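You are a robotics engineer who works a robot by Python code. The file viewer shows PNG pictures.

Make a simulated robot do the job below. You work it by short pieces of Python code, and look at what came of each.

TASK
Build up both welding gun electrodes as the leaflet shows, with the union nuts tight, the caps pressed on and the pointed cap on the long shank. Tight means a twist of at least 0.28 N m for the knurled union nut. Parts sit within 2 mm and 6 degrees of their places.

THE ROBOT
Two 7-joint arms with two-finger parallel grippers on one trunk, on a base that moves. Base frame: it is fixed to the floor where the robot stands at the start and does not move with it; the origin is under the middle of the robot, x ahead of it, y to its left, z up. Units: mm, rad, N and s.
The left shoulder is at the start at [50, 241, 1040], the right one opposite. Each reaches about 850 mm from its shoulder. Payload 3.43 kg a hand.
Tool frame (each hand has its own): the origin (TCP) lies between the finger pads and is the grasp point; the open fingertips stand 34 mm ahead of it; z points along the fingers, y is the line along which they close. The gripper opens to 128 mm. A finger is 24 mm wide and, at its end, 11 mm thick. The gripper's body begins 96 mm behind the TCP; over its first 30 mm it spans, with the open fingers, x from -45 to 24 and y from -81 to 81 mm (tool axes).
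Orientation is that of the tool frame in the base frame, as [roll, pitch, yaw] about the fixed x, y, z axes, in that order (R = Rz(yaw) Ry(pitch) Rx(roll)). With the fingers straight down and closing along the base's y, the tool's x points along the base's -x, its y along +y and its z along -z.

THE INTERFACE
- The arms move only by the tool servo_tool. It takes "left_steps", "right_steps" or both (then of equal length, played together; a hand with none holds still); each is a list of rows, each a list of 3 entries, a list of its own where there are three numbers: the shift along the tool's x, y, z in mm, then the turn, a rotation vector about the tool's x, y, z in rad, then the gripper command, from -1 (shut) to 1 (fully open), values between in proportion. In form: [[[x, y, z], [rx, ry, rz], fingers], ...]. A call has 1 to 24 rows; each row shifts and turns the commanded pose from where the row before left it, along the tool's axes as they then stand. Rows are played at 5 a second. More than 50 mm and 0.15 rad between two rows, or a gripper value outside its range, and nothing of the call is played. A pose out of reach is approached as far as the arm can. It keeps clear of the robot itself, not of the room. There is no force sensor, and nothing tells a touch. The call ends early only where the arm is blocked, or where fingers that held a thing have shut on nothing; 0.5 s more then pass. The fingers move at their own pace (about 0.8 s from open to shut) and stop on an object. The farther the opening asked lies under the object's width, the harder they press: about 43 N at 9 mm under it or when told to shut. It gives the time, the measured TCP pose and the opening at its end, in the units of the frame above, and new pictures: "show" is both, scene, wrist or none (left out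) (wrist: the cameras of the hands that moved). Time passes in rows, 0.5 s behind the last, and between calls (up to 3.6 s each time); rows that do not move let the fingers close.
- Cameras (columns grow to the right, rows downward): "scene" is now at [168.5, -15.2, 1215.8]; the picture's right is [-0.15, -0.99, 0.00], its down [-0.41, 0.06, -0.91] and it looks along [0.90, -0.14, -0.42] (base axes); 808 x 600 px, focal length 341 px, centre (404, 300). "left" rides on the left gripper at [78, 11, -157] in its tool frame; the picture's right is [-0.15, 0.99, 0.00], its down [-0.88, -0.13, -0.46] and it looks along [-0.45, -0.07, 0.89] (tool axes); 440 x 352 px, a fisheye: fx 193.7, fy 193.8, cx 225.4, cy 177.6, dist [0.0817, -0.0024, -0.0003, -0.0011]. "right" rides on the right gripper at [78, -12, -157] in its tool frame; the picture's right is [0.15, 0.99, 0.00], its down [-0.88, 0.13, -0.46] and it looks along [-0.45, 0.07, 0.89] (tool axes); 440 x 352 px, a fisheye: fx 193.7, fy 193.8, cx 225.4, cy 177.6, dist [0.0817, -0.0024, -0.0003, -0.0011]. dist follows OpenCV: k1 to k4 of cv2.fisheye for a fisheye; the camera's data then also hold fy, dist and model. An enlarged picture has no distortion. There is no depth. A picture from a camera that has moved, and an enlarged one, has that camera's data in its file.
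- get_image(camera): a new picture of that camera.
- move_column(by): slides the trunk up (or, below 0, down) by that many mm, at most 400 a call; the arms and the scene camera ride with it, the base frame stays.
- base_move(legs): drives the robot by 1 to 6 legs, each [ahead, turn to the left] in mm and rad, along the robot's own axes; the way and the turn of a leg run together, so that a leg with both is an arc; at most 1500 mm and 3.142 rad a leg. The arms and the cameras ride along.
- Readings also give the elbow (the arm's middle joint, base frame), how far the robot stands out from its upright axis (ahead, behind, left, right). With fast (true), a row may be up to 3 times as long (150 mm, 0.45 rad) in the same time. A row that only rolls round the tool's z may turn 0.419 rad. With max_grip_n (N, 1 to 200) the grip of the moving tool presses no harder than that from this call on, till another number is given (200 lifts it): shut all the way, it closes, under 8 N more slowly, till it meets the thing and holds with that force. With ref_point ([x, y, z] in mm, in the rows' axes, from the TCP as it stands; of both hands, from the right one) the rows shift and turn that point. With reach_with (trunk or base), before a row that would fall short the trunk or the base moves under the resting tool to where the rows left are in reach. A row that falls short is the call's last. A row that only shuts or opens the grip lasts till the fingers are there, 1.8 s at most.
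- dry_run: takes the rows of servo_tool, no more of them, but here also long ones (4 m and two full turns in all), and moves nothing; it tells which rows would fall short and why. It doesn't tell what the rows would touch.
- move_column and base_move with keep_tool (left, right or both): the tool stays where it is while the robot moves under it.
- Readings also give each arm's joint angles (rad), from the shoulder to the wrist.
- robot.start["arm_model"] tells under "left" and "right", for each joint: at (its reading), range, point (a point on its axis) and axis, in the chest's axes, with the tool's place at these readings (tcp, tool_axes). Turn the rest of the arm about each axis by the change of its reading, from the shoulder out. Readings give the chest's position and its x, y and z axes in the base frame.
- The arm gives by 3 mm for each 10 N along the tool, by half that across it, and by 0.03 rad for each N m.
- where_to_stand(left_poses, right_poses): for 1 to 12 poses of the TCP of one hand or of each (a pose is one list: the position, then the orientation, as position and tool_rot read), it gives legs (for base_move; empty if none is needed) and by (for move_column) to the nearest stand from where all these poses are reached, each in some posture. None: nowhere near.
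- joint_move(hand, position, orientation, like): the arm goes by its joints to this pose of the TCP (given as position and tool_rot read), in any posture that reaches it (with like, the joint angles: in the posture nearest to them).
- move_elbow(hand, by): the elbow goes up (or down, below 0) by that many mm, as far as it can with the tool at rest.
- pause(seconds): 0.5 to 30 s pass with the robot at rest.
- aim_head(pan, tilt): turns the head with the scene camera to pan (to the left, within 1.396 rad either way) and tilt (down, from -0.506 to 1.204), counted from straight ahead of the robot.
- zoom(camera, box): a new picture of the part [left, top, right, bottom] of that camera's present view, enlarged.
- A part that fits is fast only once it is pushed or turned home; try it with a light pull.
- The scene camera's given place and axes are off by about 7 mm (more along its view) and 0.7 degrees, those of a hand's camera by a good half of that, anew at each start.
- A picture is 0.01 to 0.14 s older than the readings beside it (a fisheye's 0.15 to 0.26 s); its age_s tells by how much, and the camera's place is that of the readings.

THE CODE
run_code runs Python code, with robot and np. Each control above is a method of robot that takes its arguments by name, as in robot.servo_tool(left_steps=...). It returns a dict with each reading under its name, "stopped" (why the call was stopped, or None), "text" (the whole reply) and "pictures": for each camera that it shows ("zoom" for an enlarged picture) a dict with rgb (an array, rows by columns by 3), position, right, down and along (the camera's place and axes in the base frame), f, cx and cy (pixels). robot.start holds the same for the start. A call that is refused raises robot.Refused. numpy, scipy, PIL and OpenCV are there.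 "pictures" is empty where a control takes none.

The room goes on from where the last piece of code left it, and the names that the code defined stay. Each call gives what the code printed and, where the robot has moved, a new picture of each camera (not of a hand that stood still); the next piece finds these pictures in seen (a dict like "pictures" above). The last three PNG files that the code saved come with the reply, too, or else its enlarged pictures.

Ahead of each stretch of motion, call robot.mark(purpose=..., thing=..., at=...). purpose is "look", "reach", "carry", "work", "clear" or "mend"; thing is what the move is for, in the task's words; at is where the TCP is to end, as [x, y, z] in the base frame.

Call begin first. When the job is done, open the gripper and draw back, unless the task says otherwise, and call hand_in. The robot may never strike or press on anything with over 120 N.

Request:
begin()

```text
The code runs in /workdir/runs/start0.
time_s: 0.0
left_position: [367.5, 68.7, 1180.6]
left_tool_rot: [-3.14, 0.0, -3.139]
left_finger_gap: 127.7
left_joint angles: [2.459, 0.265, -1.599, 1.229, -0.78, 2.011, -2.004]
left_elbow: [238.5, 302.4, 1276.3]
right_position: [263.7, -153.1, 1145.7]
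right_tool_rot: [-3.141, -0.001, 3.141]
right_finger_gap: 128.0
right_joint angles: [-0.188, 2.552, 1.091, 1.798, -0.442, 1.777, -2.103]
right_elbow: [110.0, -400.9, 1303.6]
trunk travel left (down, up): [-212.0, 189.0]
robot x, y, heading: [-2.7, -0.5, 0.0]
stands out: [412.0, 280.0, 366.0, 469.0]
chest position: [-0.2, 0.8, 1039.4]
chest axes: [[1.0, 0.0, 0.0], [0.0, 1.0, 0.0], [0.0, 0.0, 1.0]]
head pan, tilt: [-0.154, 0.431]
at 0 s; pictures: scene, right, left
```

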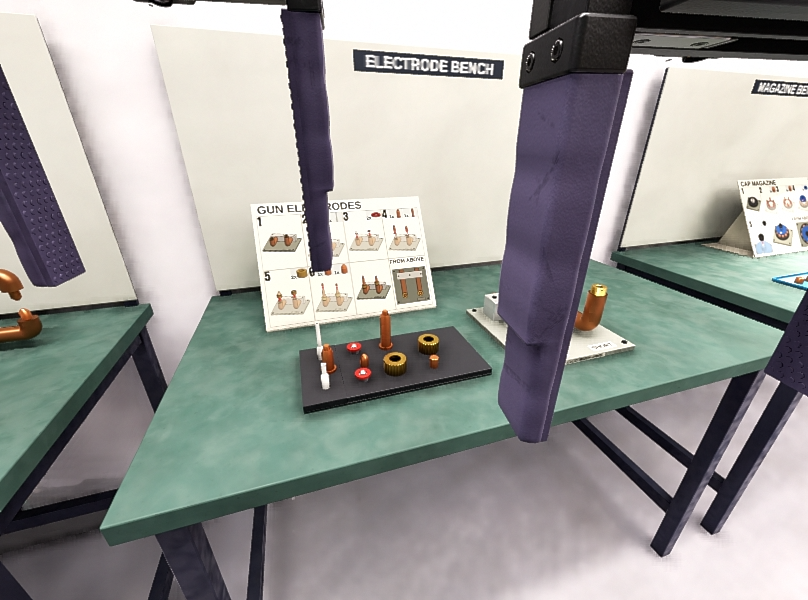

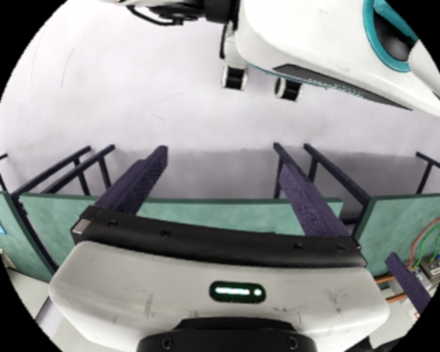

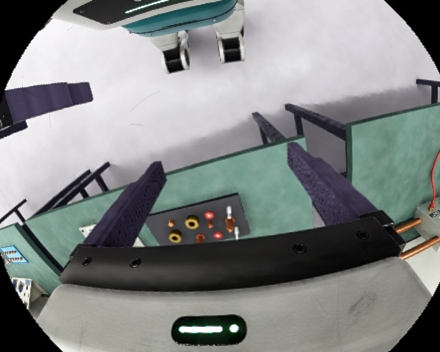

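```python
from PIL import Image
import cv2
print(robot.start.keys())
def sv(p,name): Image.fromarray(p['rgb']).save(name)
z=robot.zoom(camera='scene',box=[240,185,450,340]); sv(z['pictures']['zoom'],'a.png')
print({k:v for k,v in z['pictures']['zoom'].items() if k!='rgb'}, z['pictures']['zoom']['rgb'].shape)
z=robot.zoom(camera='scene',box=[290,290,500,430]); sv(z['pictures']['zoom'],'b.png')
z=robot.zoom(camera='scene',box=[450,250,650,400]); sv(z['pictures']['zoom'],'c.png')
print(robot.start['arm_model'])
```

```text
dict_keys(['stopped', 'text', 'time_s', 'left_position', 'left_tool_rot', 'left_finger_gap', 'left_joint angles', 'left_elbow', 'right_position', 'right_tool_rot', 'right_finger_gap', 'right_joint angles', 'right_elbow', 'trunk travel left (down, up)', 'robot x, y, heading', 'stands out', 'chest position', 'chest axes', 'head pan, tilt', 'pictures', 'arm_model'])
{'position': array([ 168.5,  -15.2, 1215.8]), 'right': array([-0.1529, -0.9882,  0.    ]), 'down': array([-0.413 ,  0.0639, -0.9085]), 'along': array([ 0.8978, -0.1389, -0.4179]), 'f': 1313.7, 'cx': 631.0, 'cy': 444.3, 'age_s': 0.014} (600, 808, 3)
{'left': {'at': [2.45969, 0.26581, -1.5989, 1.22906, -0.77946, 2.00992, -2.00311], 'range': [[-1.15192, 2.96706], [-0.40143, 2.56563], [-2.56563, 2.56563], [0.03491, 2.51327], [-2.86234, 2.86234], [-2.00713, 2.00713], [-3.00197, 3.00197]], 'point': [[50.0, 176.7, 0.0], [50.0, 241.1, 0.0], [106.6, 265.6, 69.7], [242.3, 303.3, 235.9], [289.0, 236.0, 289.8], [366.6, 68.6, 376.8], [366.6, 68.5, 321.8]], 'axis': [[0.0, -1.0, 0.0], [-0.7764, 0.0, 0.6303], [-0.6081, -0.2628, -0.7491], [0.7714, 0.0272, -0.6358], [-0.3804, 0.8206, -0.4265], [0.9073, 0.4206, 0.0001], [-0.0007, 0.0013, 1.0]], 'slides': [False, False, False, False, False, False, False], 'tcp': [366.7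, 68.2, 140.8], 'tool_axes': [[-1.0, -0.0018, -0.0007], [-0.0018, 1.0, -0.0013], [0.0007, -0.0013, -1.0]]}, 'right': {'at': [-0.1878, 2.55185, 1.09101, 1.79751, -0.44087, 1.77692, -2.10312], 'range': [[-1.15192, 2.96706], [-0.40143, 2.56563], [-2.56563, 2.56563], [0.03491, 2.51327], [-2.86234, 2.86234], [-2.00713, 2.00713], [-3.00197, 3.00197]], 'point': [[50.0, -176.8, 0.0], [50.0, -241.2, 0.0], [64.4, -292.9, 75.9], [109.0, -398.8, 261.1], [162.2, -325.4, 298.4], [263.5, -153.3, 340.2], [263.5, -153.3, 285.2]], 'axis': [[0.0, -1.0, 0.0], [-0.9824, 0.0, 0.1867], [0.1552, -0.5562, 0.8164], [-0.8236, 0.3836, 0.4179], [0.4968, 0.8434, 0.2049], [-0.8616, 0.5075, 0.0002], [0.0, 0.0003, -1.0]], 'slides': [False, False, False, False, False, False, False], 'tcp': [263.5, -153.3, 104.2], 'tool_axes': [[-1.0, -0.0001, 0.0], [-0.0001, 1.0, 0.0003], [0.0, 0.0003, -1.0]]}}
at 0 s; pictures: a.png, b.png, c.png
```

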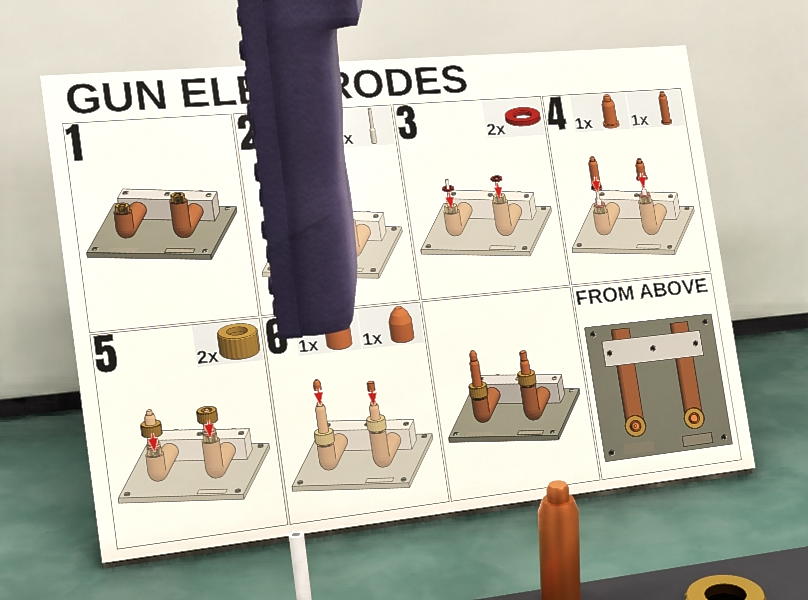

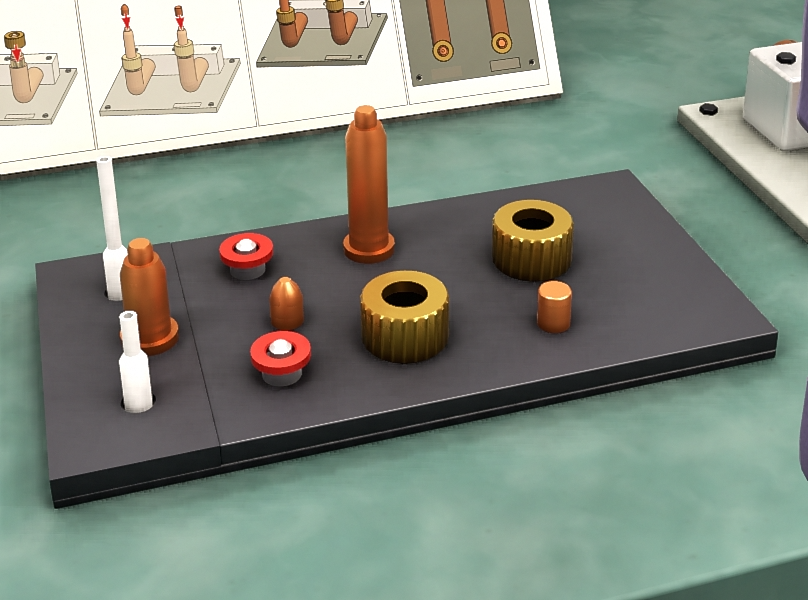

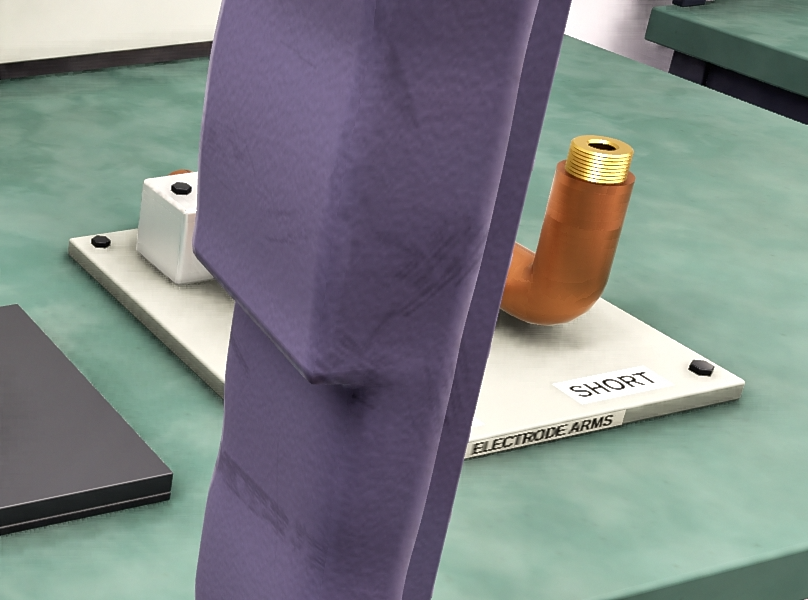

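```python
z=robot.zoom(camera='scene',box=[325,200,425,270]); sv(z['pictures']['zoom'],'a.png')
z=robot.zoom(camera='scene',box=[260,255,360,330]); sv(z['pictures']['zoom'],'b.png')
z=robot.zoom(camera='left',box=[60,160,270,270]); sv(z['pictures']['zoom'],'c.png')
zl=z['pictures']['zoom']
print({k:v for k,v in zl.items() if k!='rgb'}, zl['rgb'].shape)
print({k:v for k,v in robot.start['pictures']['left'].items() if k!='rgb'})
```

```text
{'position': array([ 290.2,   78.3, 1337.8]), 'right': array([ 0.1454,  0.9894, -0.0011]), 'down': array([ 0.8803, -0.1288,  0.4568]), 'along': array([ 0.4517, -0.0674, -0.8896]), 'f': 317.0, 'cx': 361.3, 'cy': 136.7, 'age_s': 0.192} (440, 440, 3)
{'position': array([ 290.2,   78.3, 1337.8]), 'right': array([ 0.1454,  0.9894, -0.0011]), 'down': array([ 0.8803, -0.1288,  0.4568]), 'along': array([ 0.4517, -0.0674, -0.8896]), 'f': 193.7, 'cx': 225.4, 'cy': 177.6, 'fy': 193.8, 'dist': array([ 0.0817, -0.0024, -0.0003, -0.0011]), 'model': 'fisheye', 'age_s': 0.192}
at 0 s; pictures: a.png, b.png, c.png
```

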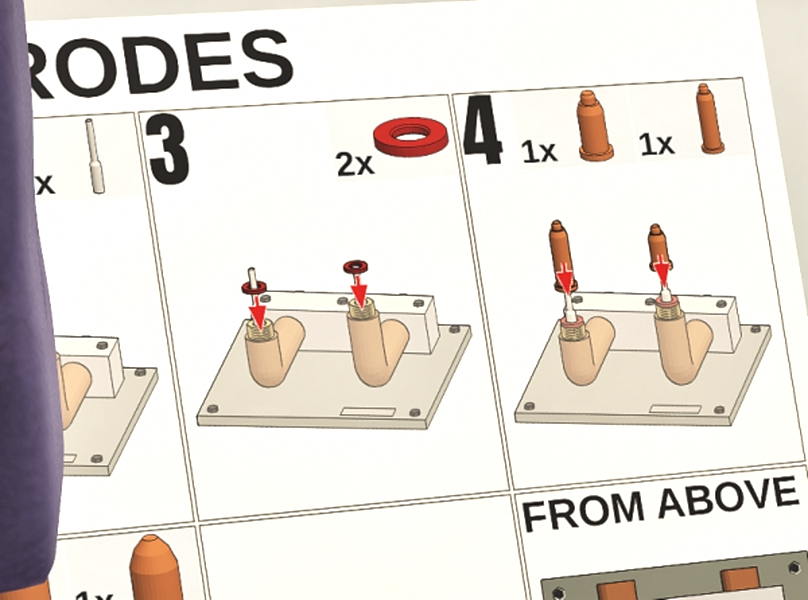

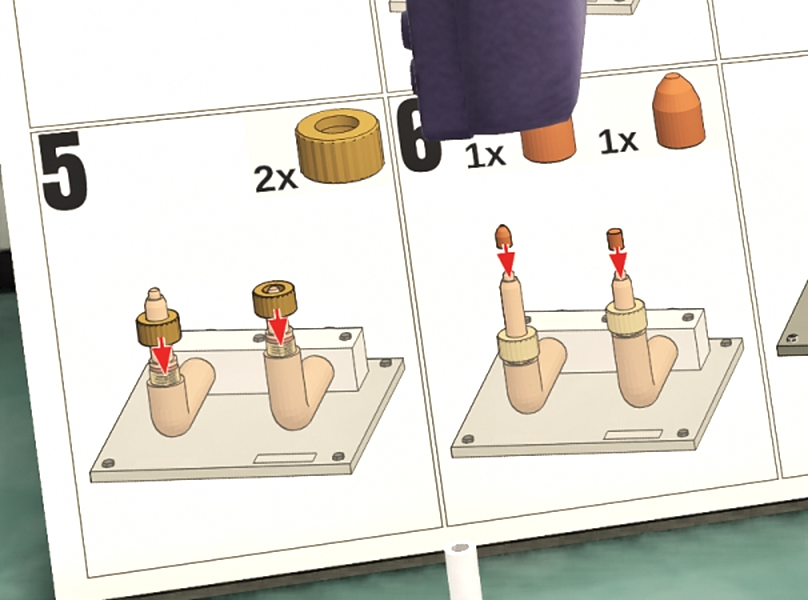

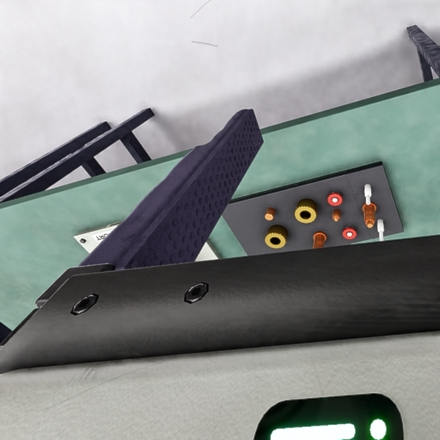

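```python
from scipy.spatial.transform import Rotation as Rot
np.set_printoptions(precision=3,suppress=True,linewidth=160)
def ray(p,u,v):
    if p.get('model')=='fisheye':
        K=np.array([[p['f'],0,p['cx']],[0,p['fy'],p['cy']],[0,0,1.]])
        x,y=cv2.fisheye.undistortPoints(np.array([[[u,v]]],float),K,np.array(p['dist'],float))[0,0]
    else:
        x=(u-p['cx'])/p['f']; y=(v-p['cy'])/p['f']
    d=x*np.array(p['right'])+y*np.array(p['down'])+np.array(p['along'])
    return np.array(p['position'],float), d/np.linalg.norm(d)
def proj(p,X):
    X=np.atleast_2d(np.array(X,float))-p['position']
    c=np.stack([X@p['right'],X@p['down'],X@p['along']],1)
    if p.get('model')=='fisheye':
        K=np.array([[p['f'],0,p['cx']],[0,p['fy'],p['cy']],[0,0,1.]])
        return cv2.fisheye.projectPoints(c[None],np.zeros(3),np.zeros(3),K,np.array(p['dist'],float))[0][0].squeeze()
    return np.stack([p['cx']+p['f']*c[:,0]/c[:,2],p['cy']+p['f']*c[:,1]/c[:,2]],1).squeeze()
def tri(*rs):
    A=np.zeros((3,3));b=np.zeros(3)
    for o,d in rs:
        M=np.eye(3)-np.outer(d,d);A+=M;b+=M@o
    X=np.linalg.solve(A,b)
    return X,[round(float(np.linalg.norm(np.cross(X-o,d))),2) for o,d in rs]
def atz(p,u,v,z):
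    o,d=ray(p,u,v); return o+d*(z-o[2])/d[2]
def zoom(cam,box,name=None):
    p=robot.zoom(camera=cam,box=[int(round(b)) for b in box])['pictures']['zoom']
    if name: sv(p,name)
    return p
S0=robot.start['pictures']['scene']
zb=zoom('scene',[290,290,500,430],'a.png')
zl=zoom('left',[140,170,250,280],'b.png')
zc=zoom('scene',[450,250,650,400])
Image.fromarray(zl['rgb']).resize((880,880),Image.LANCZOS).save('b.png')
```

```text
at 0 s; pictures: a.png, b.png
```

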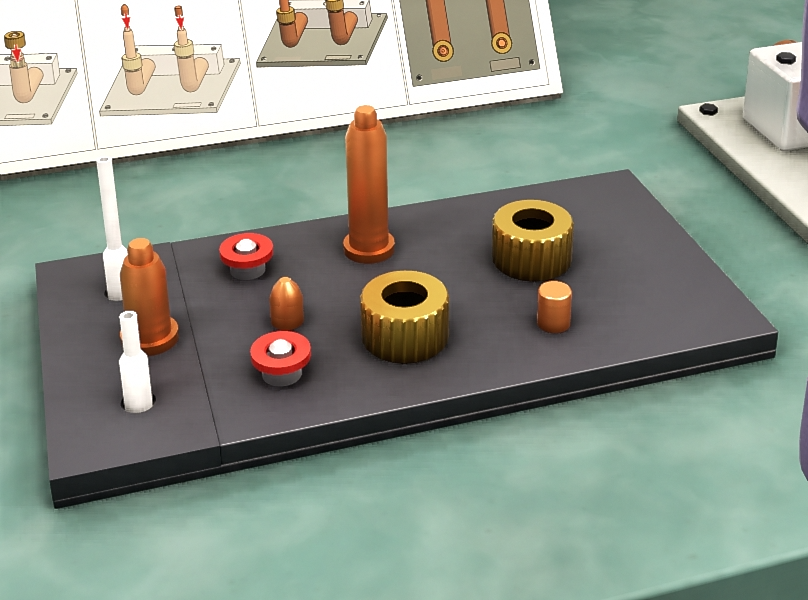

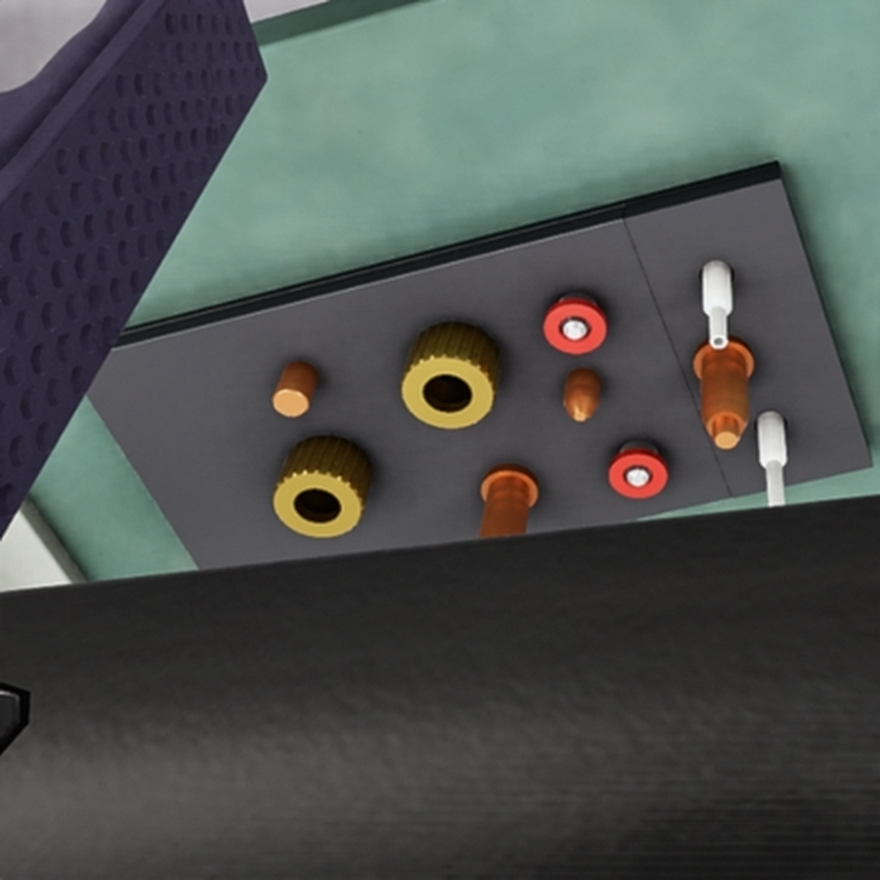

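```python
pairs={'tubeS':((128,315),(719,342)),'shankS':((139,243),(727,439)),'seal1':((280,347),(575,328)),'seal2':((246,245),(637,476)),
'capP':((286,279),(581,417)),'capF':((555,289),(291,402)),'nut1':((405,293),(447,393)),'nut2':((533,219),(317,505)),'trayFL':((52,481),(780,179)),'trayBL':((36,264),(871,467))}
for k,(a,b) in pairs.items():
    print(k,*tri(ray(zb,*a),ray(zl,b[0]/2-.25,b[1]/2-.25)))
```

```text
tubeS [647.578  40.71  889.547] [4.17, 4.17]
shankS [693.304  37.77  896.649] [4.22, 4.22]
seal1 [653.215 -22.43  861.825] [4.31, 4.31]
seal2 [742.153  -9.586 860.872] [4.71, 4.71]
capP [697.757 -27.529 867.761] [4.33, 4.33]
capF [ 670.237 -151.814  868.19 ] [4.89, 4.89]
nut1 [671.828 -81.31  872.167] [4.82, 4.82]
nut2 [ 727.139 -154.215  872.36 ] [5.42, 5.42]
trayFL [602.888  73.294 842.776] [3.53, 3.53]
trayBL [770.961  98.676 841.66 ] [4.73, 4.73]
at 0 s; pictures: none, as the robot has not moved
```

```python
for uv in [(103,532),(300,477),(500,426),(770,358),(212,297),(592,260)]:
    print(uv,atz(S0,*uv,830))
for uv in [(69,240),(745,383),(470,440)]:
    print(uv,atz(zc,*uv,840))
for z in (900,910,920,930,940): print(atz(zc,602,146,z))
print(robot.start['text'])
p=zoom('left',[60,190,130,260]); Image.fromarray(p['rgb']).resize((880,880),Image.LANCZOS).save('b.png'); zl2=p
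p=zoom('right',[110,0,330,220]); Image.fromarray(p['rgb']).resize((880,880),Image.LANCZOS).save('c.png')
```

```text
(103, 532) [448.718 273.899 830.   ]
(300, 477) [485.44   69.546 830.   ]
(500, 426) [ 528.27 -216.6   830.  ]
(770, 358) [ 615.971 -815.765  830.   ]
(212, 297) [1097.826  376.601  830.   ]
(592, 260) [1236.247 -870.599  830.   ]
(69, 240) [ 893.73 -283.37  840.  ]
(745, 383) [ 683.065 -572.075  840.   ]
(470, 440) [ 658.1   -404.304  840.   ]
[ 851.874 -599.935  900.   ]
[ 830.235 -581.419  910.   ]
[ 808.595 -562.903  920.   ]
[ 786.956 -544.387  930.   ]
[ 765.317 -525.871  940.   ]
time_s: 0.0
left_position: [367.5, 68.7, 1180.6]
left_tool_rot: [-3.14, 0.0, -3.139]
left_finger_gap: 127.7
left_joint angles: [2.459, 0.265, -1.599, 1.229, -0.78, 2.011, -2.004]
left_elbow: [238.5, 302.4, 1276.3]
right_position: [263.7, -153.1, 1145.7]
right_tool_rot: [-3.141, -0.001, 3.141]
right_finger_gap: 128.0
right_joint angles: [-0.188, 2.552, 1.091, 1.798, -0.442, 1.777, -2.103]
right_elbow: [110.0, -400.9, 1303.6]
trunk travel left (down, up): [-212.0, 189.0]
robot x, y, heading: [-2.7, -0.5, 0.0]
stands out: [412.0, 280.0, 366.0, 469.0]
chest position: [-0.2, 0.8, 1039.4]
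chest axes: [[1.0, 0.0, 0.0], [0.0, 1.0, 0.0], [0.0, 0.0, 1.0]]
head pan, tilt: [-0.154, 0.431]
at 0 s; pictures: b.png, c.png
```

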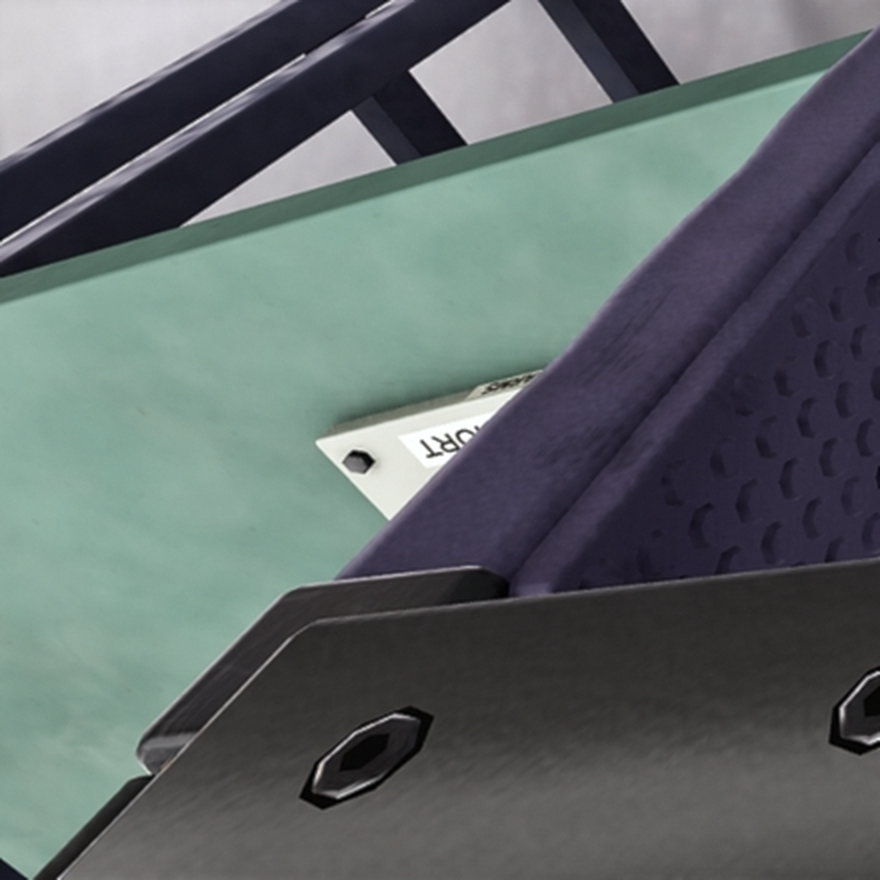

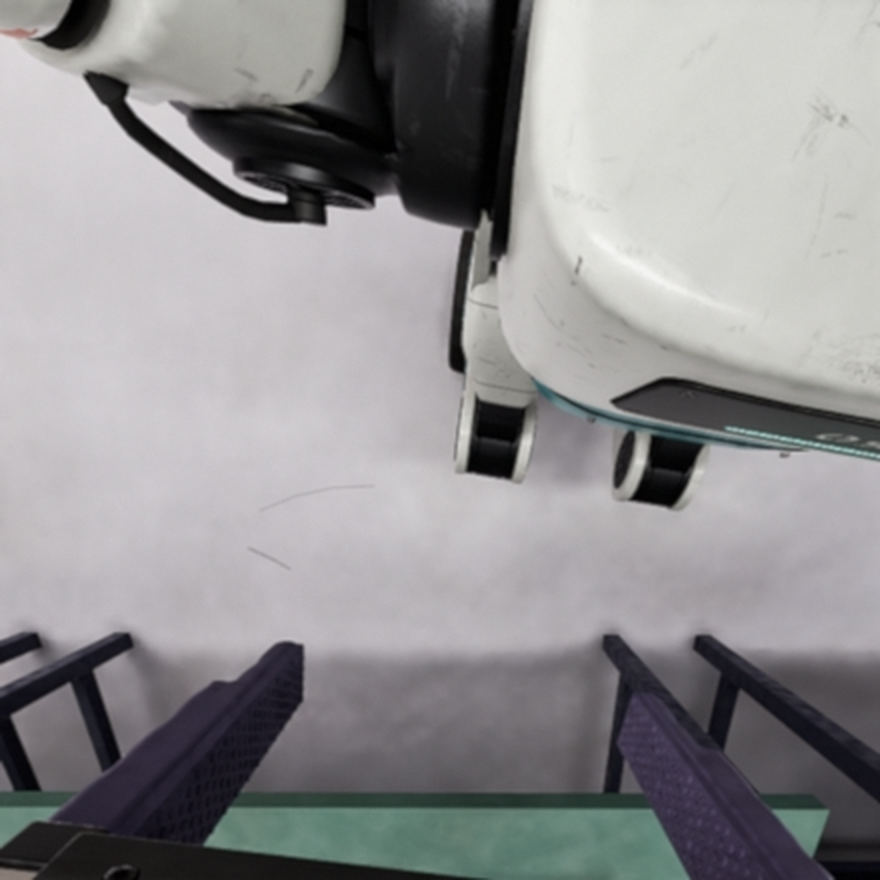

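```python
pl=zoom('left',[60,0,280,120]); pr=zoom('right',[200,0,420,130])
Image.fromarray(np.hstack([pl['rgb'],pr['rgb']])).resize((1760,880),Image.LANCZOS).save('a.png')
R0=robot.start['pictures']['right'];L0=robot.start['pictures']['left']
print(atz(R0,235,90,50),atz(R0,285,100,50),atz(L0,178,72,50),atz(L0,232,62,50))
dn=[np.pi,0,np.pi]
poses=[[648,41,900]+dn,[735,58,930]+dn,[735,58,1060]+dn,[670,-152,885]+dn,[765,-526,960]+dn,[765,-526,1100]+dn,[748,-416,1100]+dn]
print(robot.where_to_stand(right_poses=poses)['text'])
```

```text
[ 211.187 -103.31    50.   ] [214.817 221.097  50.   ] [ 162.635 -205.765   50.   ] [159.6   137.015  50.   ]
legs: [[0.0, -0.244], [309.2, 0.0], [0.0, 0.506]]
by: 100.0
at 0 s; pictures: scene, a.png
```

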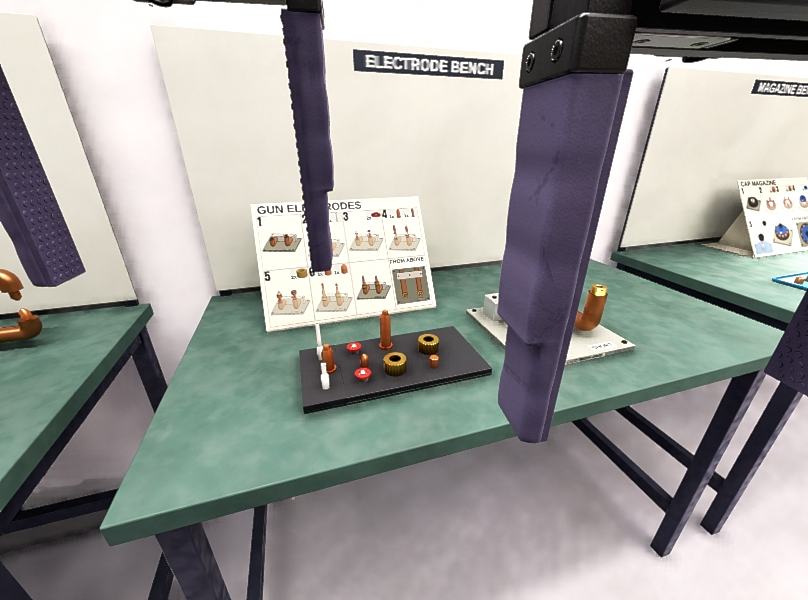

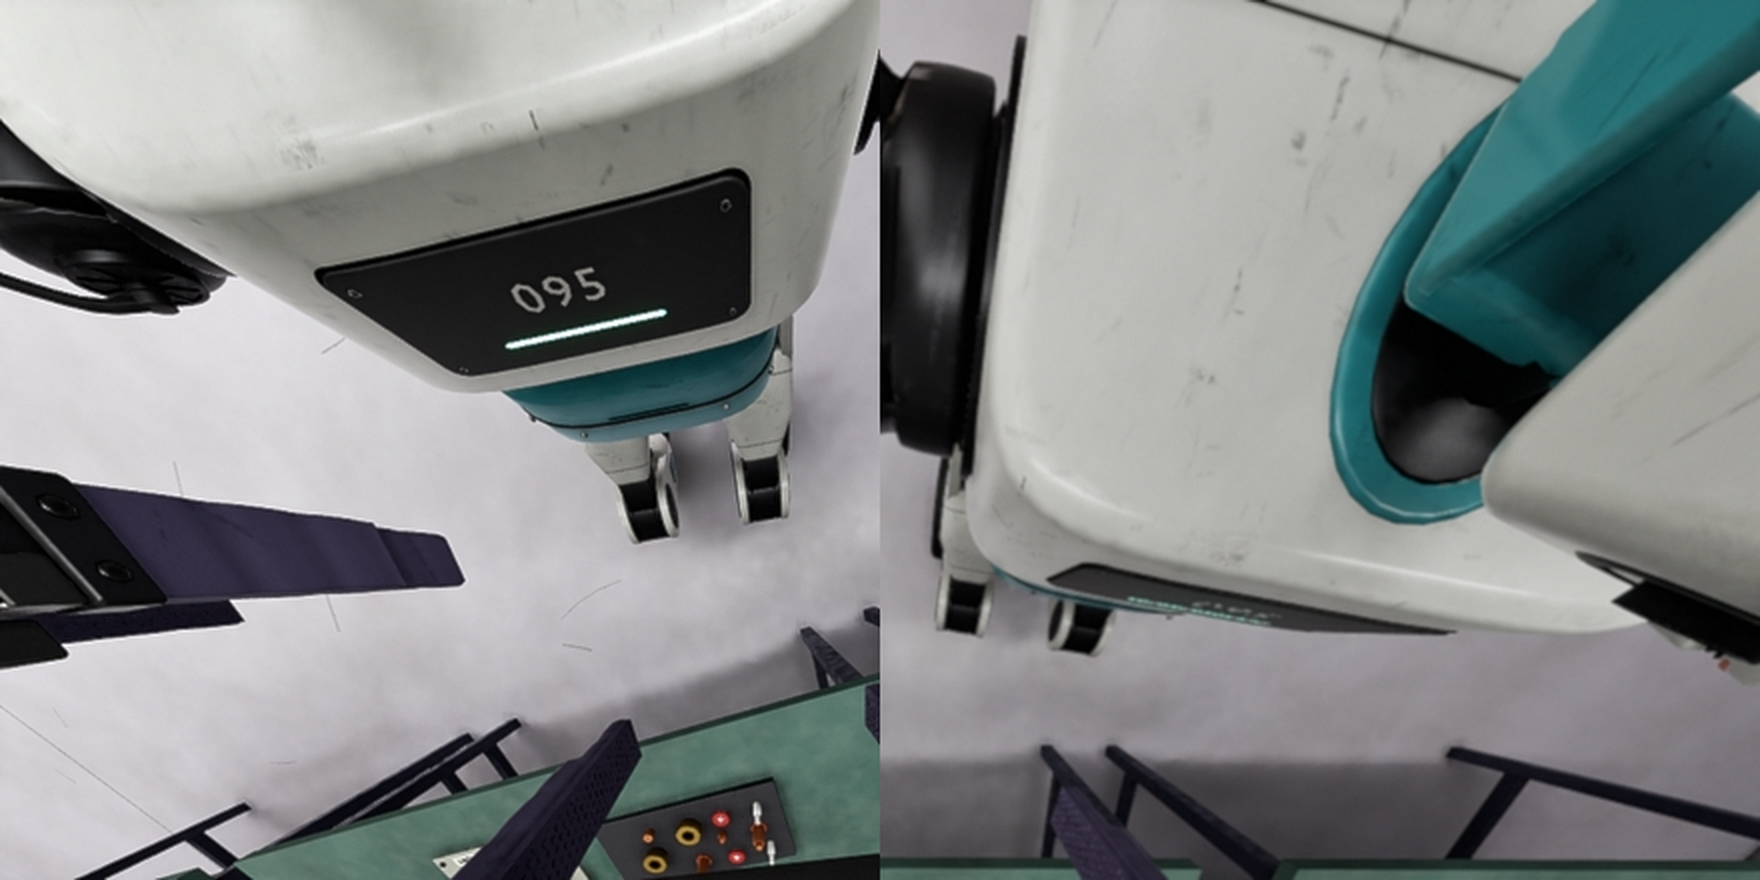

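```python
print(tri(ray(pl,158,135),ray(pr,104,281.5)), tri(ray(pl,230,188),ray(pr,84,291)))
for z in (900,830,700,500,300): print(z, atz(pl,330,216,z), atz(pr,110,303,z), atz(pl,320,182,z))
AM=robot.start['arm_model']
def fk(hand,q):
    m=AM[hand]; T=np.eye(4); pts=[]
    for i in range(7):
        a=np.array(m['axis'][i]);a/=np.linalg.norm(a);p=np.array(m['point'][i])
        R=Rot.from_rotvec(a*(q[i]-m['at'][i])).as_matrix()
        pts.append(T[:3,:3]@p+T[:3,3])
        Ti=np.eye(4);Ti[:3,:3]=R;Ti[:3,3]=p-R@p
        T=T@Ti
    return T[:3,:3]@m['tcp']+T[:3,3], T[:3,:3]@np.array(m['tool_axes']).T, np.array(pts)
p,R,pts=fk('right',robot.start['right_joint angles']);print(p,pts)
q=np.array(AM['right']['at'])
for e in (0.035,0.3,0.6,0.9,1.2,1.5,1.8,2.1,2.5):
    q[3]=e; p,R,pts=fk('right',q); print(e,np.linalg.norm(pts[5]-pts[1]))
```

```text
(array([ 146.527, -101.901, 1095.157]), [5.95, 5.95]) (array([ 149.203, -100.63 , 1010.888]), [3.66, 3.66])
900 [161.012   9.851 900.   ] [151.776 -25.091 900.   ] [112.839   4.301 900.   ]
830 [140.356  -1.093 830.   ] [146.043  -0.519 830.   ] [ 84.481  -7.531 830.   ]
700 [101.995 -21.418 700.   ] [135.396  45.113 700.   ] [ 31.816 -29.504 700.   ]
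500 [ 42.979 -52.688 500.   ] [119.016 115.317 500.   ] [-49.208 -63.309 500.   ]
300 [-16.038 -83.957 300.   ] [102.636 185.52  300.   ] [-130.231  -97.114  300.   ]
[ 263.655 -153.461  104.015] [[  50.    -176.8      0.   ]
 [  50.    -241.2      0.   ]
 [  64.417 -292.888   75.905]
 [ 109.057 -398.76   261.111]
 [ 162.255 -325.327  298.35 ]
 [ 263.533 -153.182  340.015]
 [ 263.561 -153.247  285.015]]
0.035 610.5886168484972
0.3 609.1134010006499
0.6 594.5693054889697
0.9 566.6764618226271
1.2 526.0619141062099
1.5 473.6389590619155
1.8 410.58711169082176
2.1 338.3268295892223
2.5 230.50587057518126
at 0 s; pictures: none, as the robot has not moved
```

```python
import time
robot.mark(purpose='reach',thing='stand at the electrode bench',at=[551,-167,1276])
r=robot.move_column(by=130); print(r['text'])
r=robot.base_move(legs=[[0,-0.2],[272,0],[0,0.35]]); print(r['text'])
r=robot.aim_head(pan=-0.55,tilt=0.85); print(r['text'])
```

```text
time_s: 2.2
left_position: [367.7, 69.1, 1311.4]
left_tool_rot: [-3.14, 0.0, -3.139]
left_finger_gap: 127.7
left_joint angles: [2.461, 0.267, -1.602, 1.23, -0.778, 2.007, -2.004]
left_elbow: [242.8, 300.4, 1407.5]
right_position: [264.1, -153.6, 1273.6]
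right_tool_rot: [-3.141, -0.001, 3.141]
right_finger_gap: 128.0
right_joint angles: [-0.188, 2.552, 1.091, 1.798, -0.442, 1.777, -2.103]
right_elbow: [110.0, -398.4, 1429.5]
trunk travel left (down, up): [-342.0, 59.0]
robot x, y, heading: [-2.7, -0.5, 0.0]
stands out: [412.0, 280.0, 366.0, 469.0]
chest position: [0.9, -0.2, 1170.6]
chest axes: [[1.0, 0.0, -0.0001], [0.0, 1.0, 0.0], [0.0001, 0.0, 1.0]]
head pan, tilt: [-0.154, 0.431]
time_s: 6.2
left_position: [613.9, 67.7, 1310.8]
left_tool_rot: [-3.141, 0.001, -2.989]
left_finger_gap: 127.7
left_joint angles: [2.461, 0.265, -1.6, 1.23, -0.778, 2.009, -2.002]
left_elbow: [453.9, 283.8, 1405.9]
right_position: [545.5, -165.2, 1275.4]
right_tool_rot: [3.141, 0.0, -2.99]
right_finger_gap: 128.0
right_joint angles: [-0.188, 2.552, 1.091, 1.796, -0.442, 1.778, -2.103]
right_elbow: [425.9, -430.2, 1430.6]
trunk travel left (down, up): [-341.0, 60.0]
robot x, y, heading: [263.7, -58.0, 0.152]
stands out: [412.0, 280.0, 366.0, 468.0]
chest position: [261.1, -53.3, 1170.3]
chest axes: [[0.9886, 0.1503, 0.0], [-0.1503, 0.9886, -0.0001], [0.0, 0.0001, 1.0]]
head pan, tilt: [-0.154, 0.431]
time_s: 7.5
left_position: [613.8, 67.7, 1310.8]
left_tool_rot: [-3.141, 0.001, -2.989]
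left_finger_gap: 127.7
left_joint angles: [2.461, 0.265, -1.6, 1.23, -0.778, 2.009, -2.004]
left_elbow: [453.9, 283.8, 1405.9]
right_position: [545.5, -165.3, 1275.4]
right_tool_rot: [3.141, 0.0, -2.99]
right_finger_gap: 128.0
right_joint angles: [-0.188, 2.552, 1.091, 1.796, -0.442, 1.778, -2.103]
right_elbow: [425.9, -430.2, 1430.6]
trunk travel left (down, up): [-341.0, 60.0]
robot x, y, heading: [263.7, -58.0, 0.154]
stands out: [412.0, 280.0, 366.0, 469.0]
chest position: [261.1, -53.4, 1170.3]
chest axes: [[0.9886, 0.1507, 0.0], [-0.1507, 0.9886, 0.0], [0.0, 0.0, 1.0]]
head pan, tilt: [-0.552, 0.848]
at 8 s; pictures: scene, right, left
```

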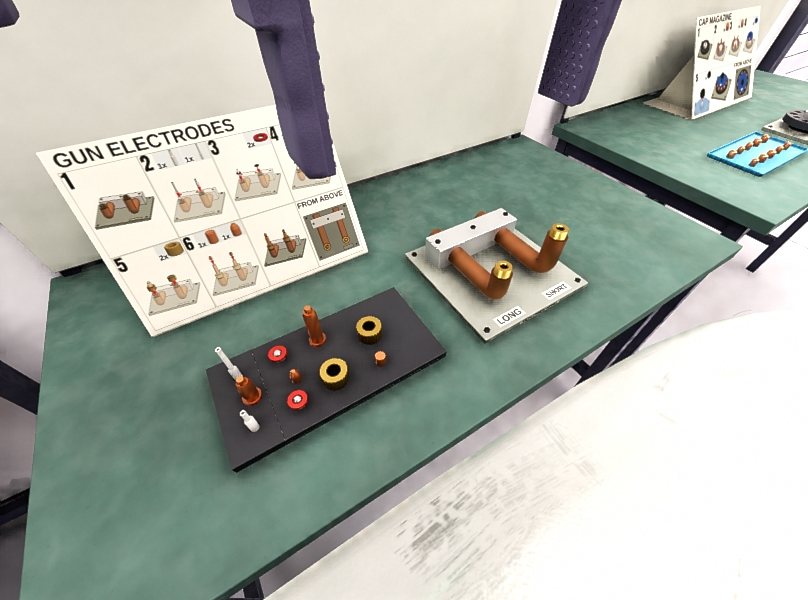

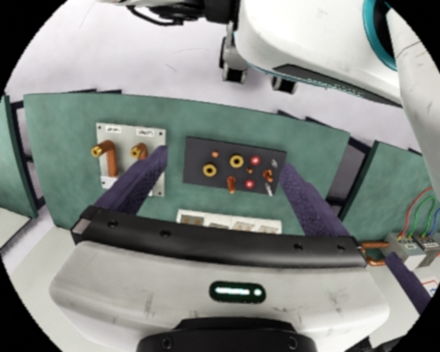

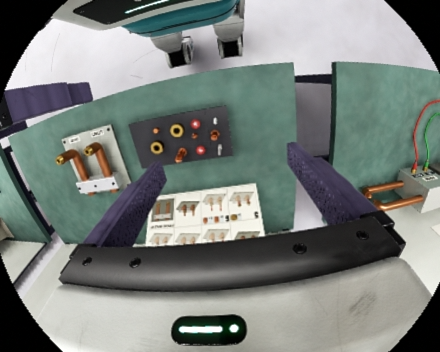

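```python
r1=r; S1=seen['scene'];R1=seen['right'];L1=seen['left']
zoom('scene',[130,130,265,230],'a.png')
sf=zoom('scene',[460,215,595,315],'b.png')
zoom('scene',[190,185,370,315],'c.png')
print({k:v for k,v in sf.items() if k!='rgb'})
for h,P in (('left',L1),('right',R1)):
    R=Rot.from_euler('xyz',r1[h+'_tool_rot']).as_matrix()
    print(R.T@(P['position']-r1[h+'_position']), R.T@P['right'],R.T@P['down'],R.T@P['along'])
for h,P in (('left',L0),('right',R0)):
    R=Rot.from_euler('xyz',robot.start[h+'_tool_rot']).as_matrix()
    print(R.T@(P['position']-robot.start[h+'_position']), R.T@P['right'],R.T@P['down'],R.T@P['along'])
print(repr(r1['right_position']),repr(r1['right_tool_rot']))
print(robot.get_image(camera='right')['text'])
```

```text
{'position': array([ 407.8,  -75.6, 1306.8]), 'right': array([-0.389, -0.921,  0.   ]), 'down': array([-0.692,  0.292, -0.661]), 'along': array([ 0.609, -0.257, -0.751]), 'f': 2043.5, 'cx': -335.2, 'cy': 509.5, 'age_s': 0.019}
[  75.332   11.01  -157.382] [-0.146  0.989  0.001] [-0.881 -0.13  -0.456] [-0.451 -0.068  0.89 ]
[  78.379  -13.021 -157.108] [ 0.147  0.989 -0.   ] [-0.881  0.131 -0.455] [-0.45   0.067  0.891]
[  77.275    9.55  -157.215] [-0.148  0.989 -0.   ] [-0.88  -0.132 -0.457] [-0.452 -0.067  0.89 ]
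[  79.148  -13.239 -156.213] [0.146 0.989 0.   ] [-0.88   0.13  -0.457] [-0.452  0.067  0.89 ]
[545.5, -165.3, 1275.4] [3.141, 0.0, -2.99]
taken
at 8 s; pictures: a.png, b.png, c.png
```

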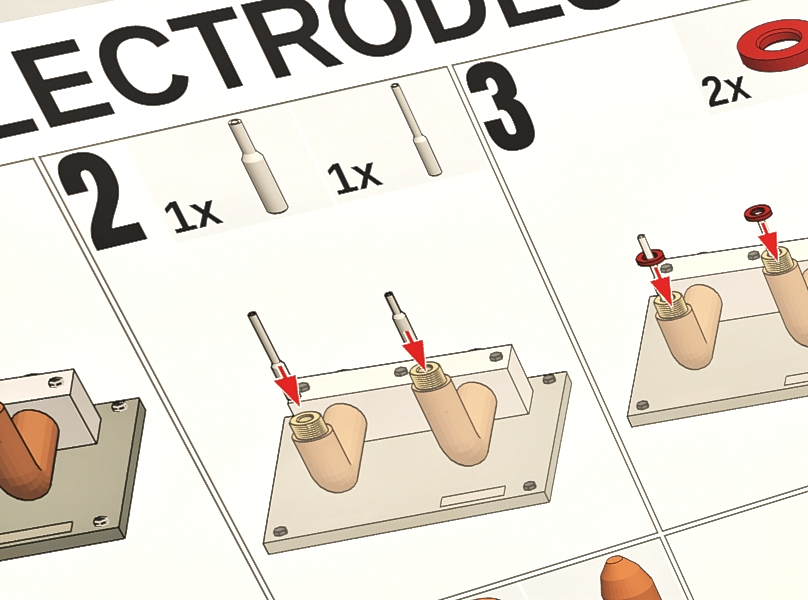

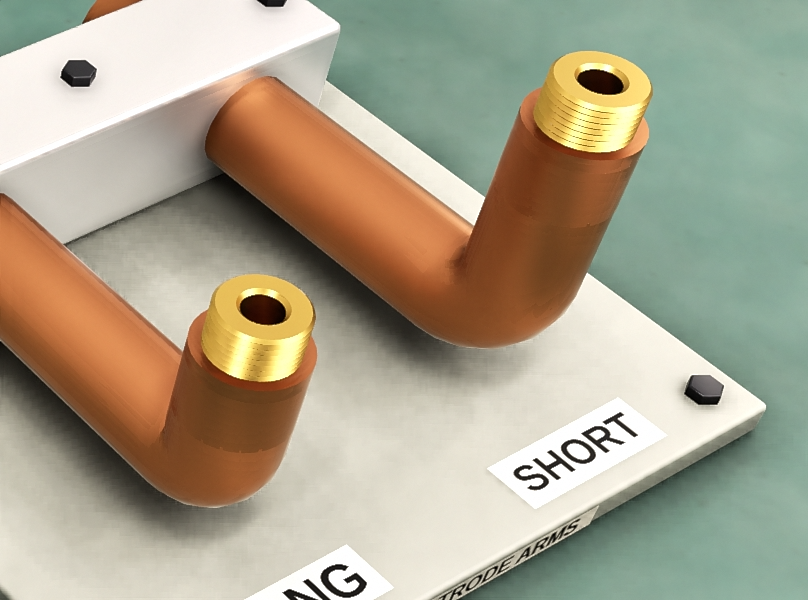

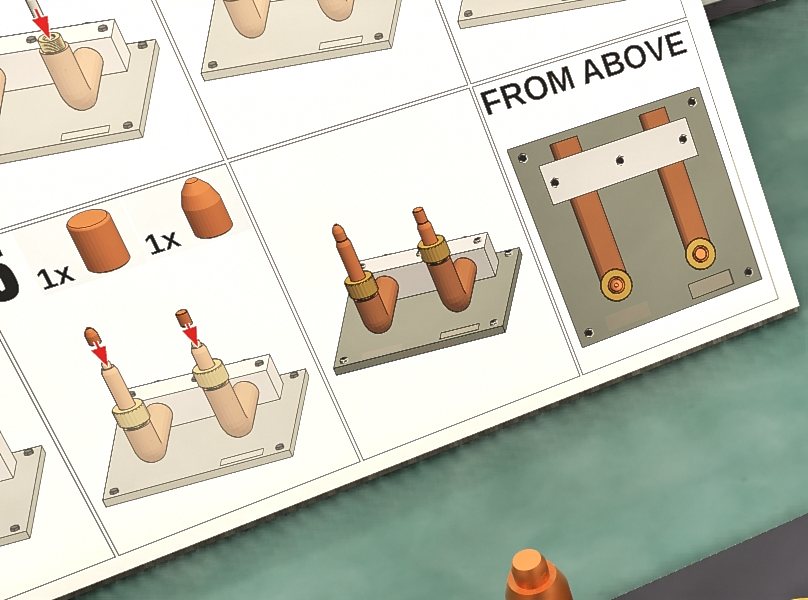

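```python
for a,b in ((L0,R0),(L1,R1)):
    d=a['position']-b['position']; print(a['position'],b['position'],np.linalg.norm(d), d@b['right'],d@b['down'],d@b['along'])
def big(p,name,s=2):
    im=Image.fromarray(p['rgb']); im.resize((im.width*s,im.height*s),Image.BICUBIC).save(name)
st1=zoom('scene',[195,338,330,438],'a.png')
st2=zoom('scene',[260,298,395,398],'b.png')
rt1=zoom('right',[215,135,288,208]);rt2=zoom('right',[185,130,258,203]);rf=zoom('right',[88,115,161,188])
lt1=zoom('left',[148,100,228,180]);lf=zoom('left',[50,120,123,193])
Image.fromarray(np.vstack([np.hstack([rt1['rgb'],rf['rgb']]),np.hstack([lt1['rgb'],lf['rgb']])])).resize((1760,1760),Image.BICUBIC).save('c.png')
for p in (rt1,rf,lt1,lf): print({k:v for k,v in p.items() if k!='rgb'})
```

```text
[ 290.2   78.3 1337.8] [ 184.7 -166.2 1302. ] 268.685950507279 226.48047 140.99538999999996 31.841600000000042
[ 537.5   67.2 1468.1] [ 470.  -190.1 1432.5] 268.3782778095128 226.06128 141.00764999999996 32.16172000000008
{'position': array([ 470. , -190.1, 1432.5]), 'right': array([-0.294,  0.956,  0.001]), 'down': array([0.851, 0.262, 0.455]), 'along': array([ 0.434,  0.134, -0.891]), 'f': 1126.2, 'cx': 60.9, 'cy': 257.3, 'age_s': 0.173}
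{'position': array([ 470. , -190.1, 1432.5]), 'right': array([-0.294,  0.956,  0.001]), 'down': array([0.851, 0.262, 0.455]), 'along': array([ 0.434,  0.134, -0.891]), 'f': 882.6, 'cx': 742.2, 'cy': 361.7, 'age_s': 0.173}
{'position': array([ 537.5,   67.2, 1468.1]), 'right': array([-0.006,  1.   , -0.001]), 'down': array([0.89 , 0.006, 0.457]), 'along': array([ 0.457,  0.001, -0.89 ]), 'f': 979.4, 'cx': 425.9, 'cy': 427.2, 'age_s': 0.197}
{'position': array([ 537.5,   67.2, 1468.1]), 'right': array([-0.006,  1.   , -0.001]), 'down': array([0.89 , 0.006, 0.457]), 'along': array([ 0.457,  0.001, -0.89 ]), 'f': 711.9, 'cx': 845.6, 'cy': 322.7, 'age_s': 0.197}
at 8 s; pictures: a.png, b.png, c.png
```

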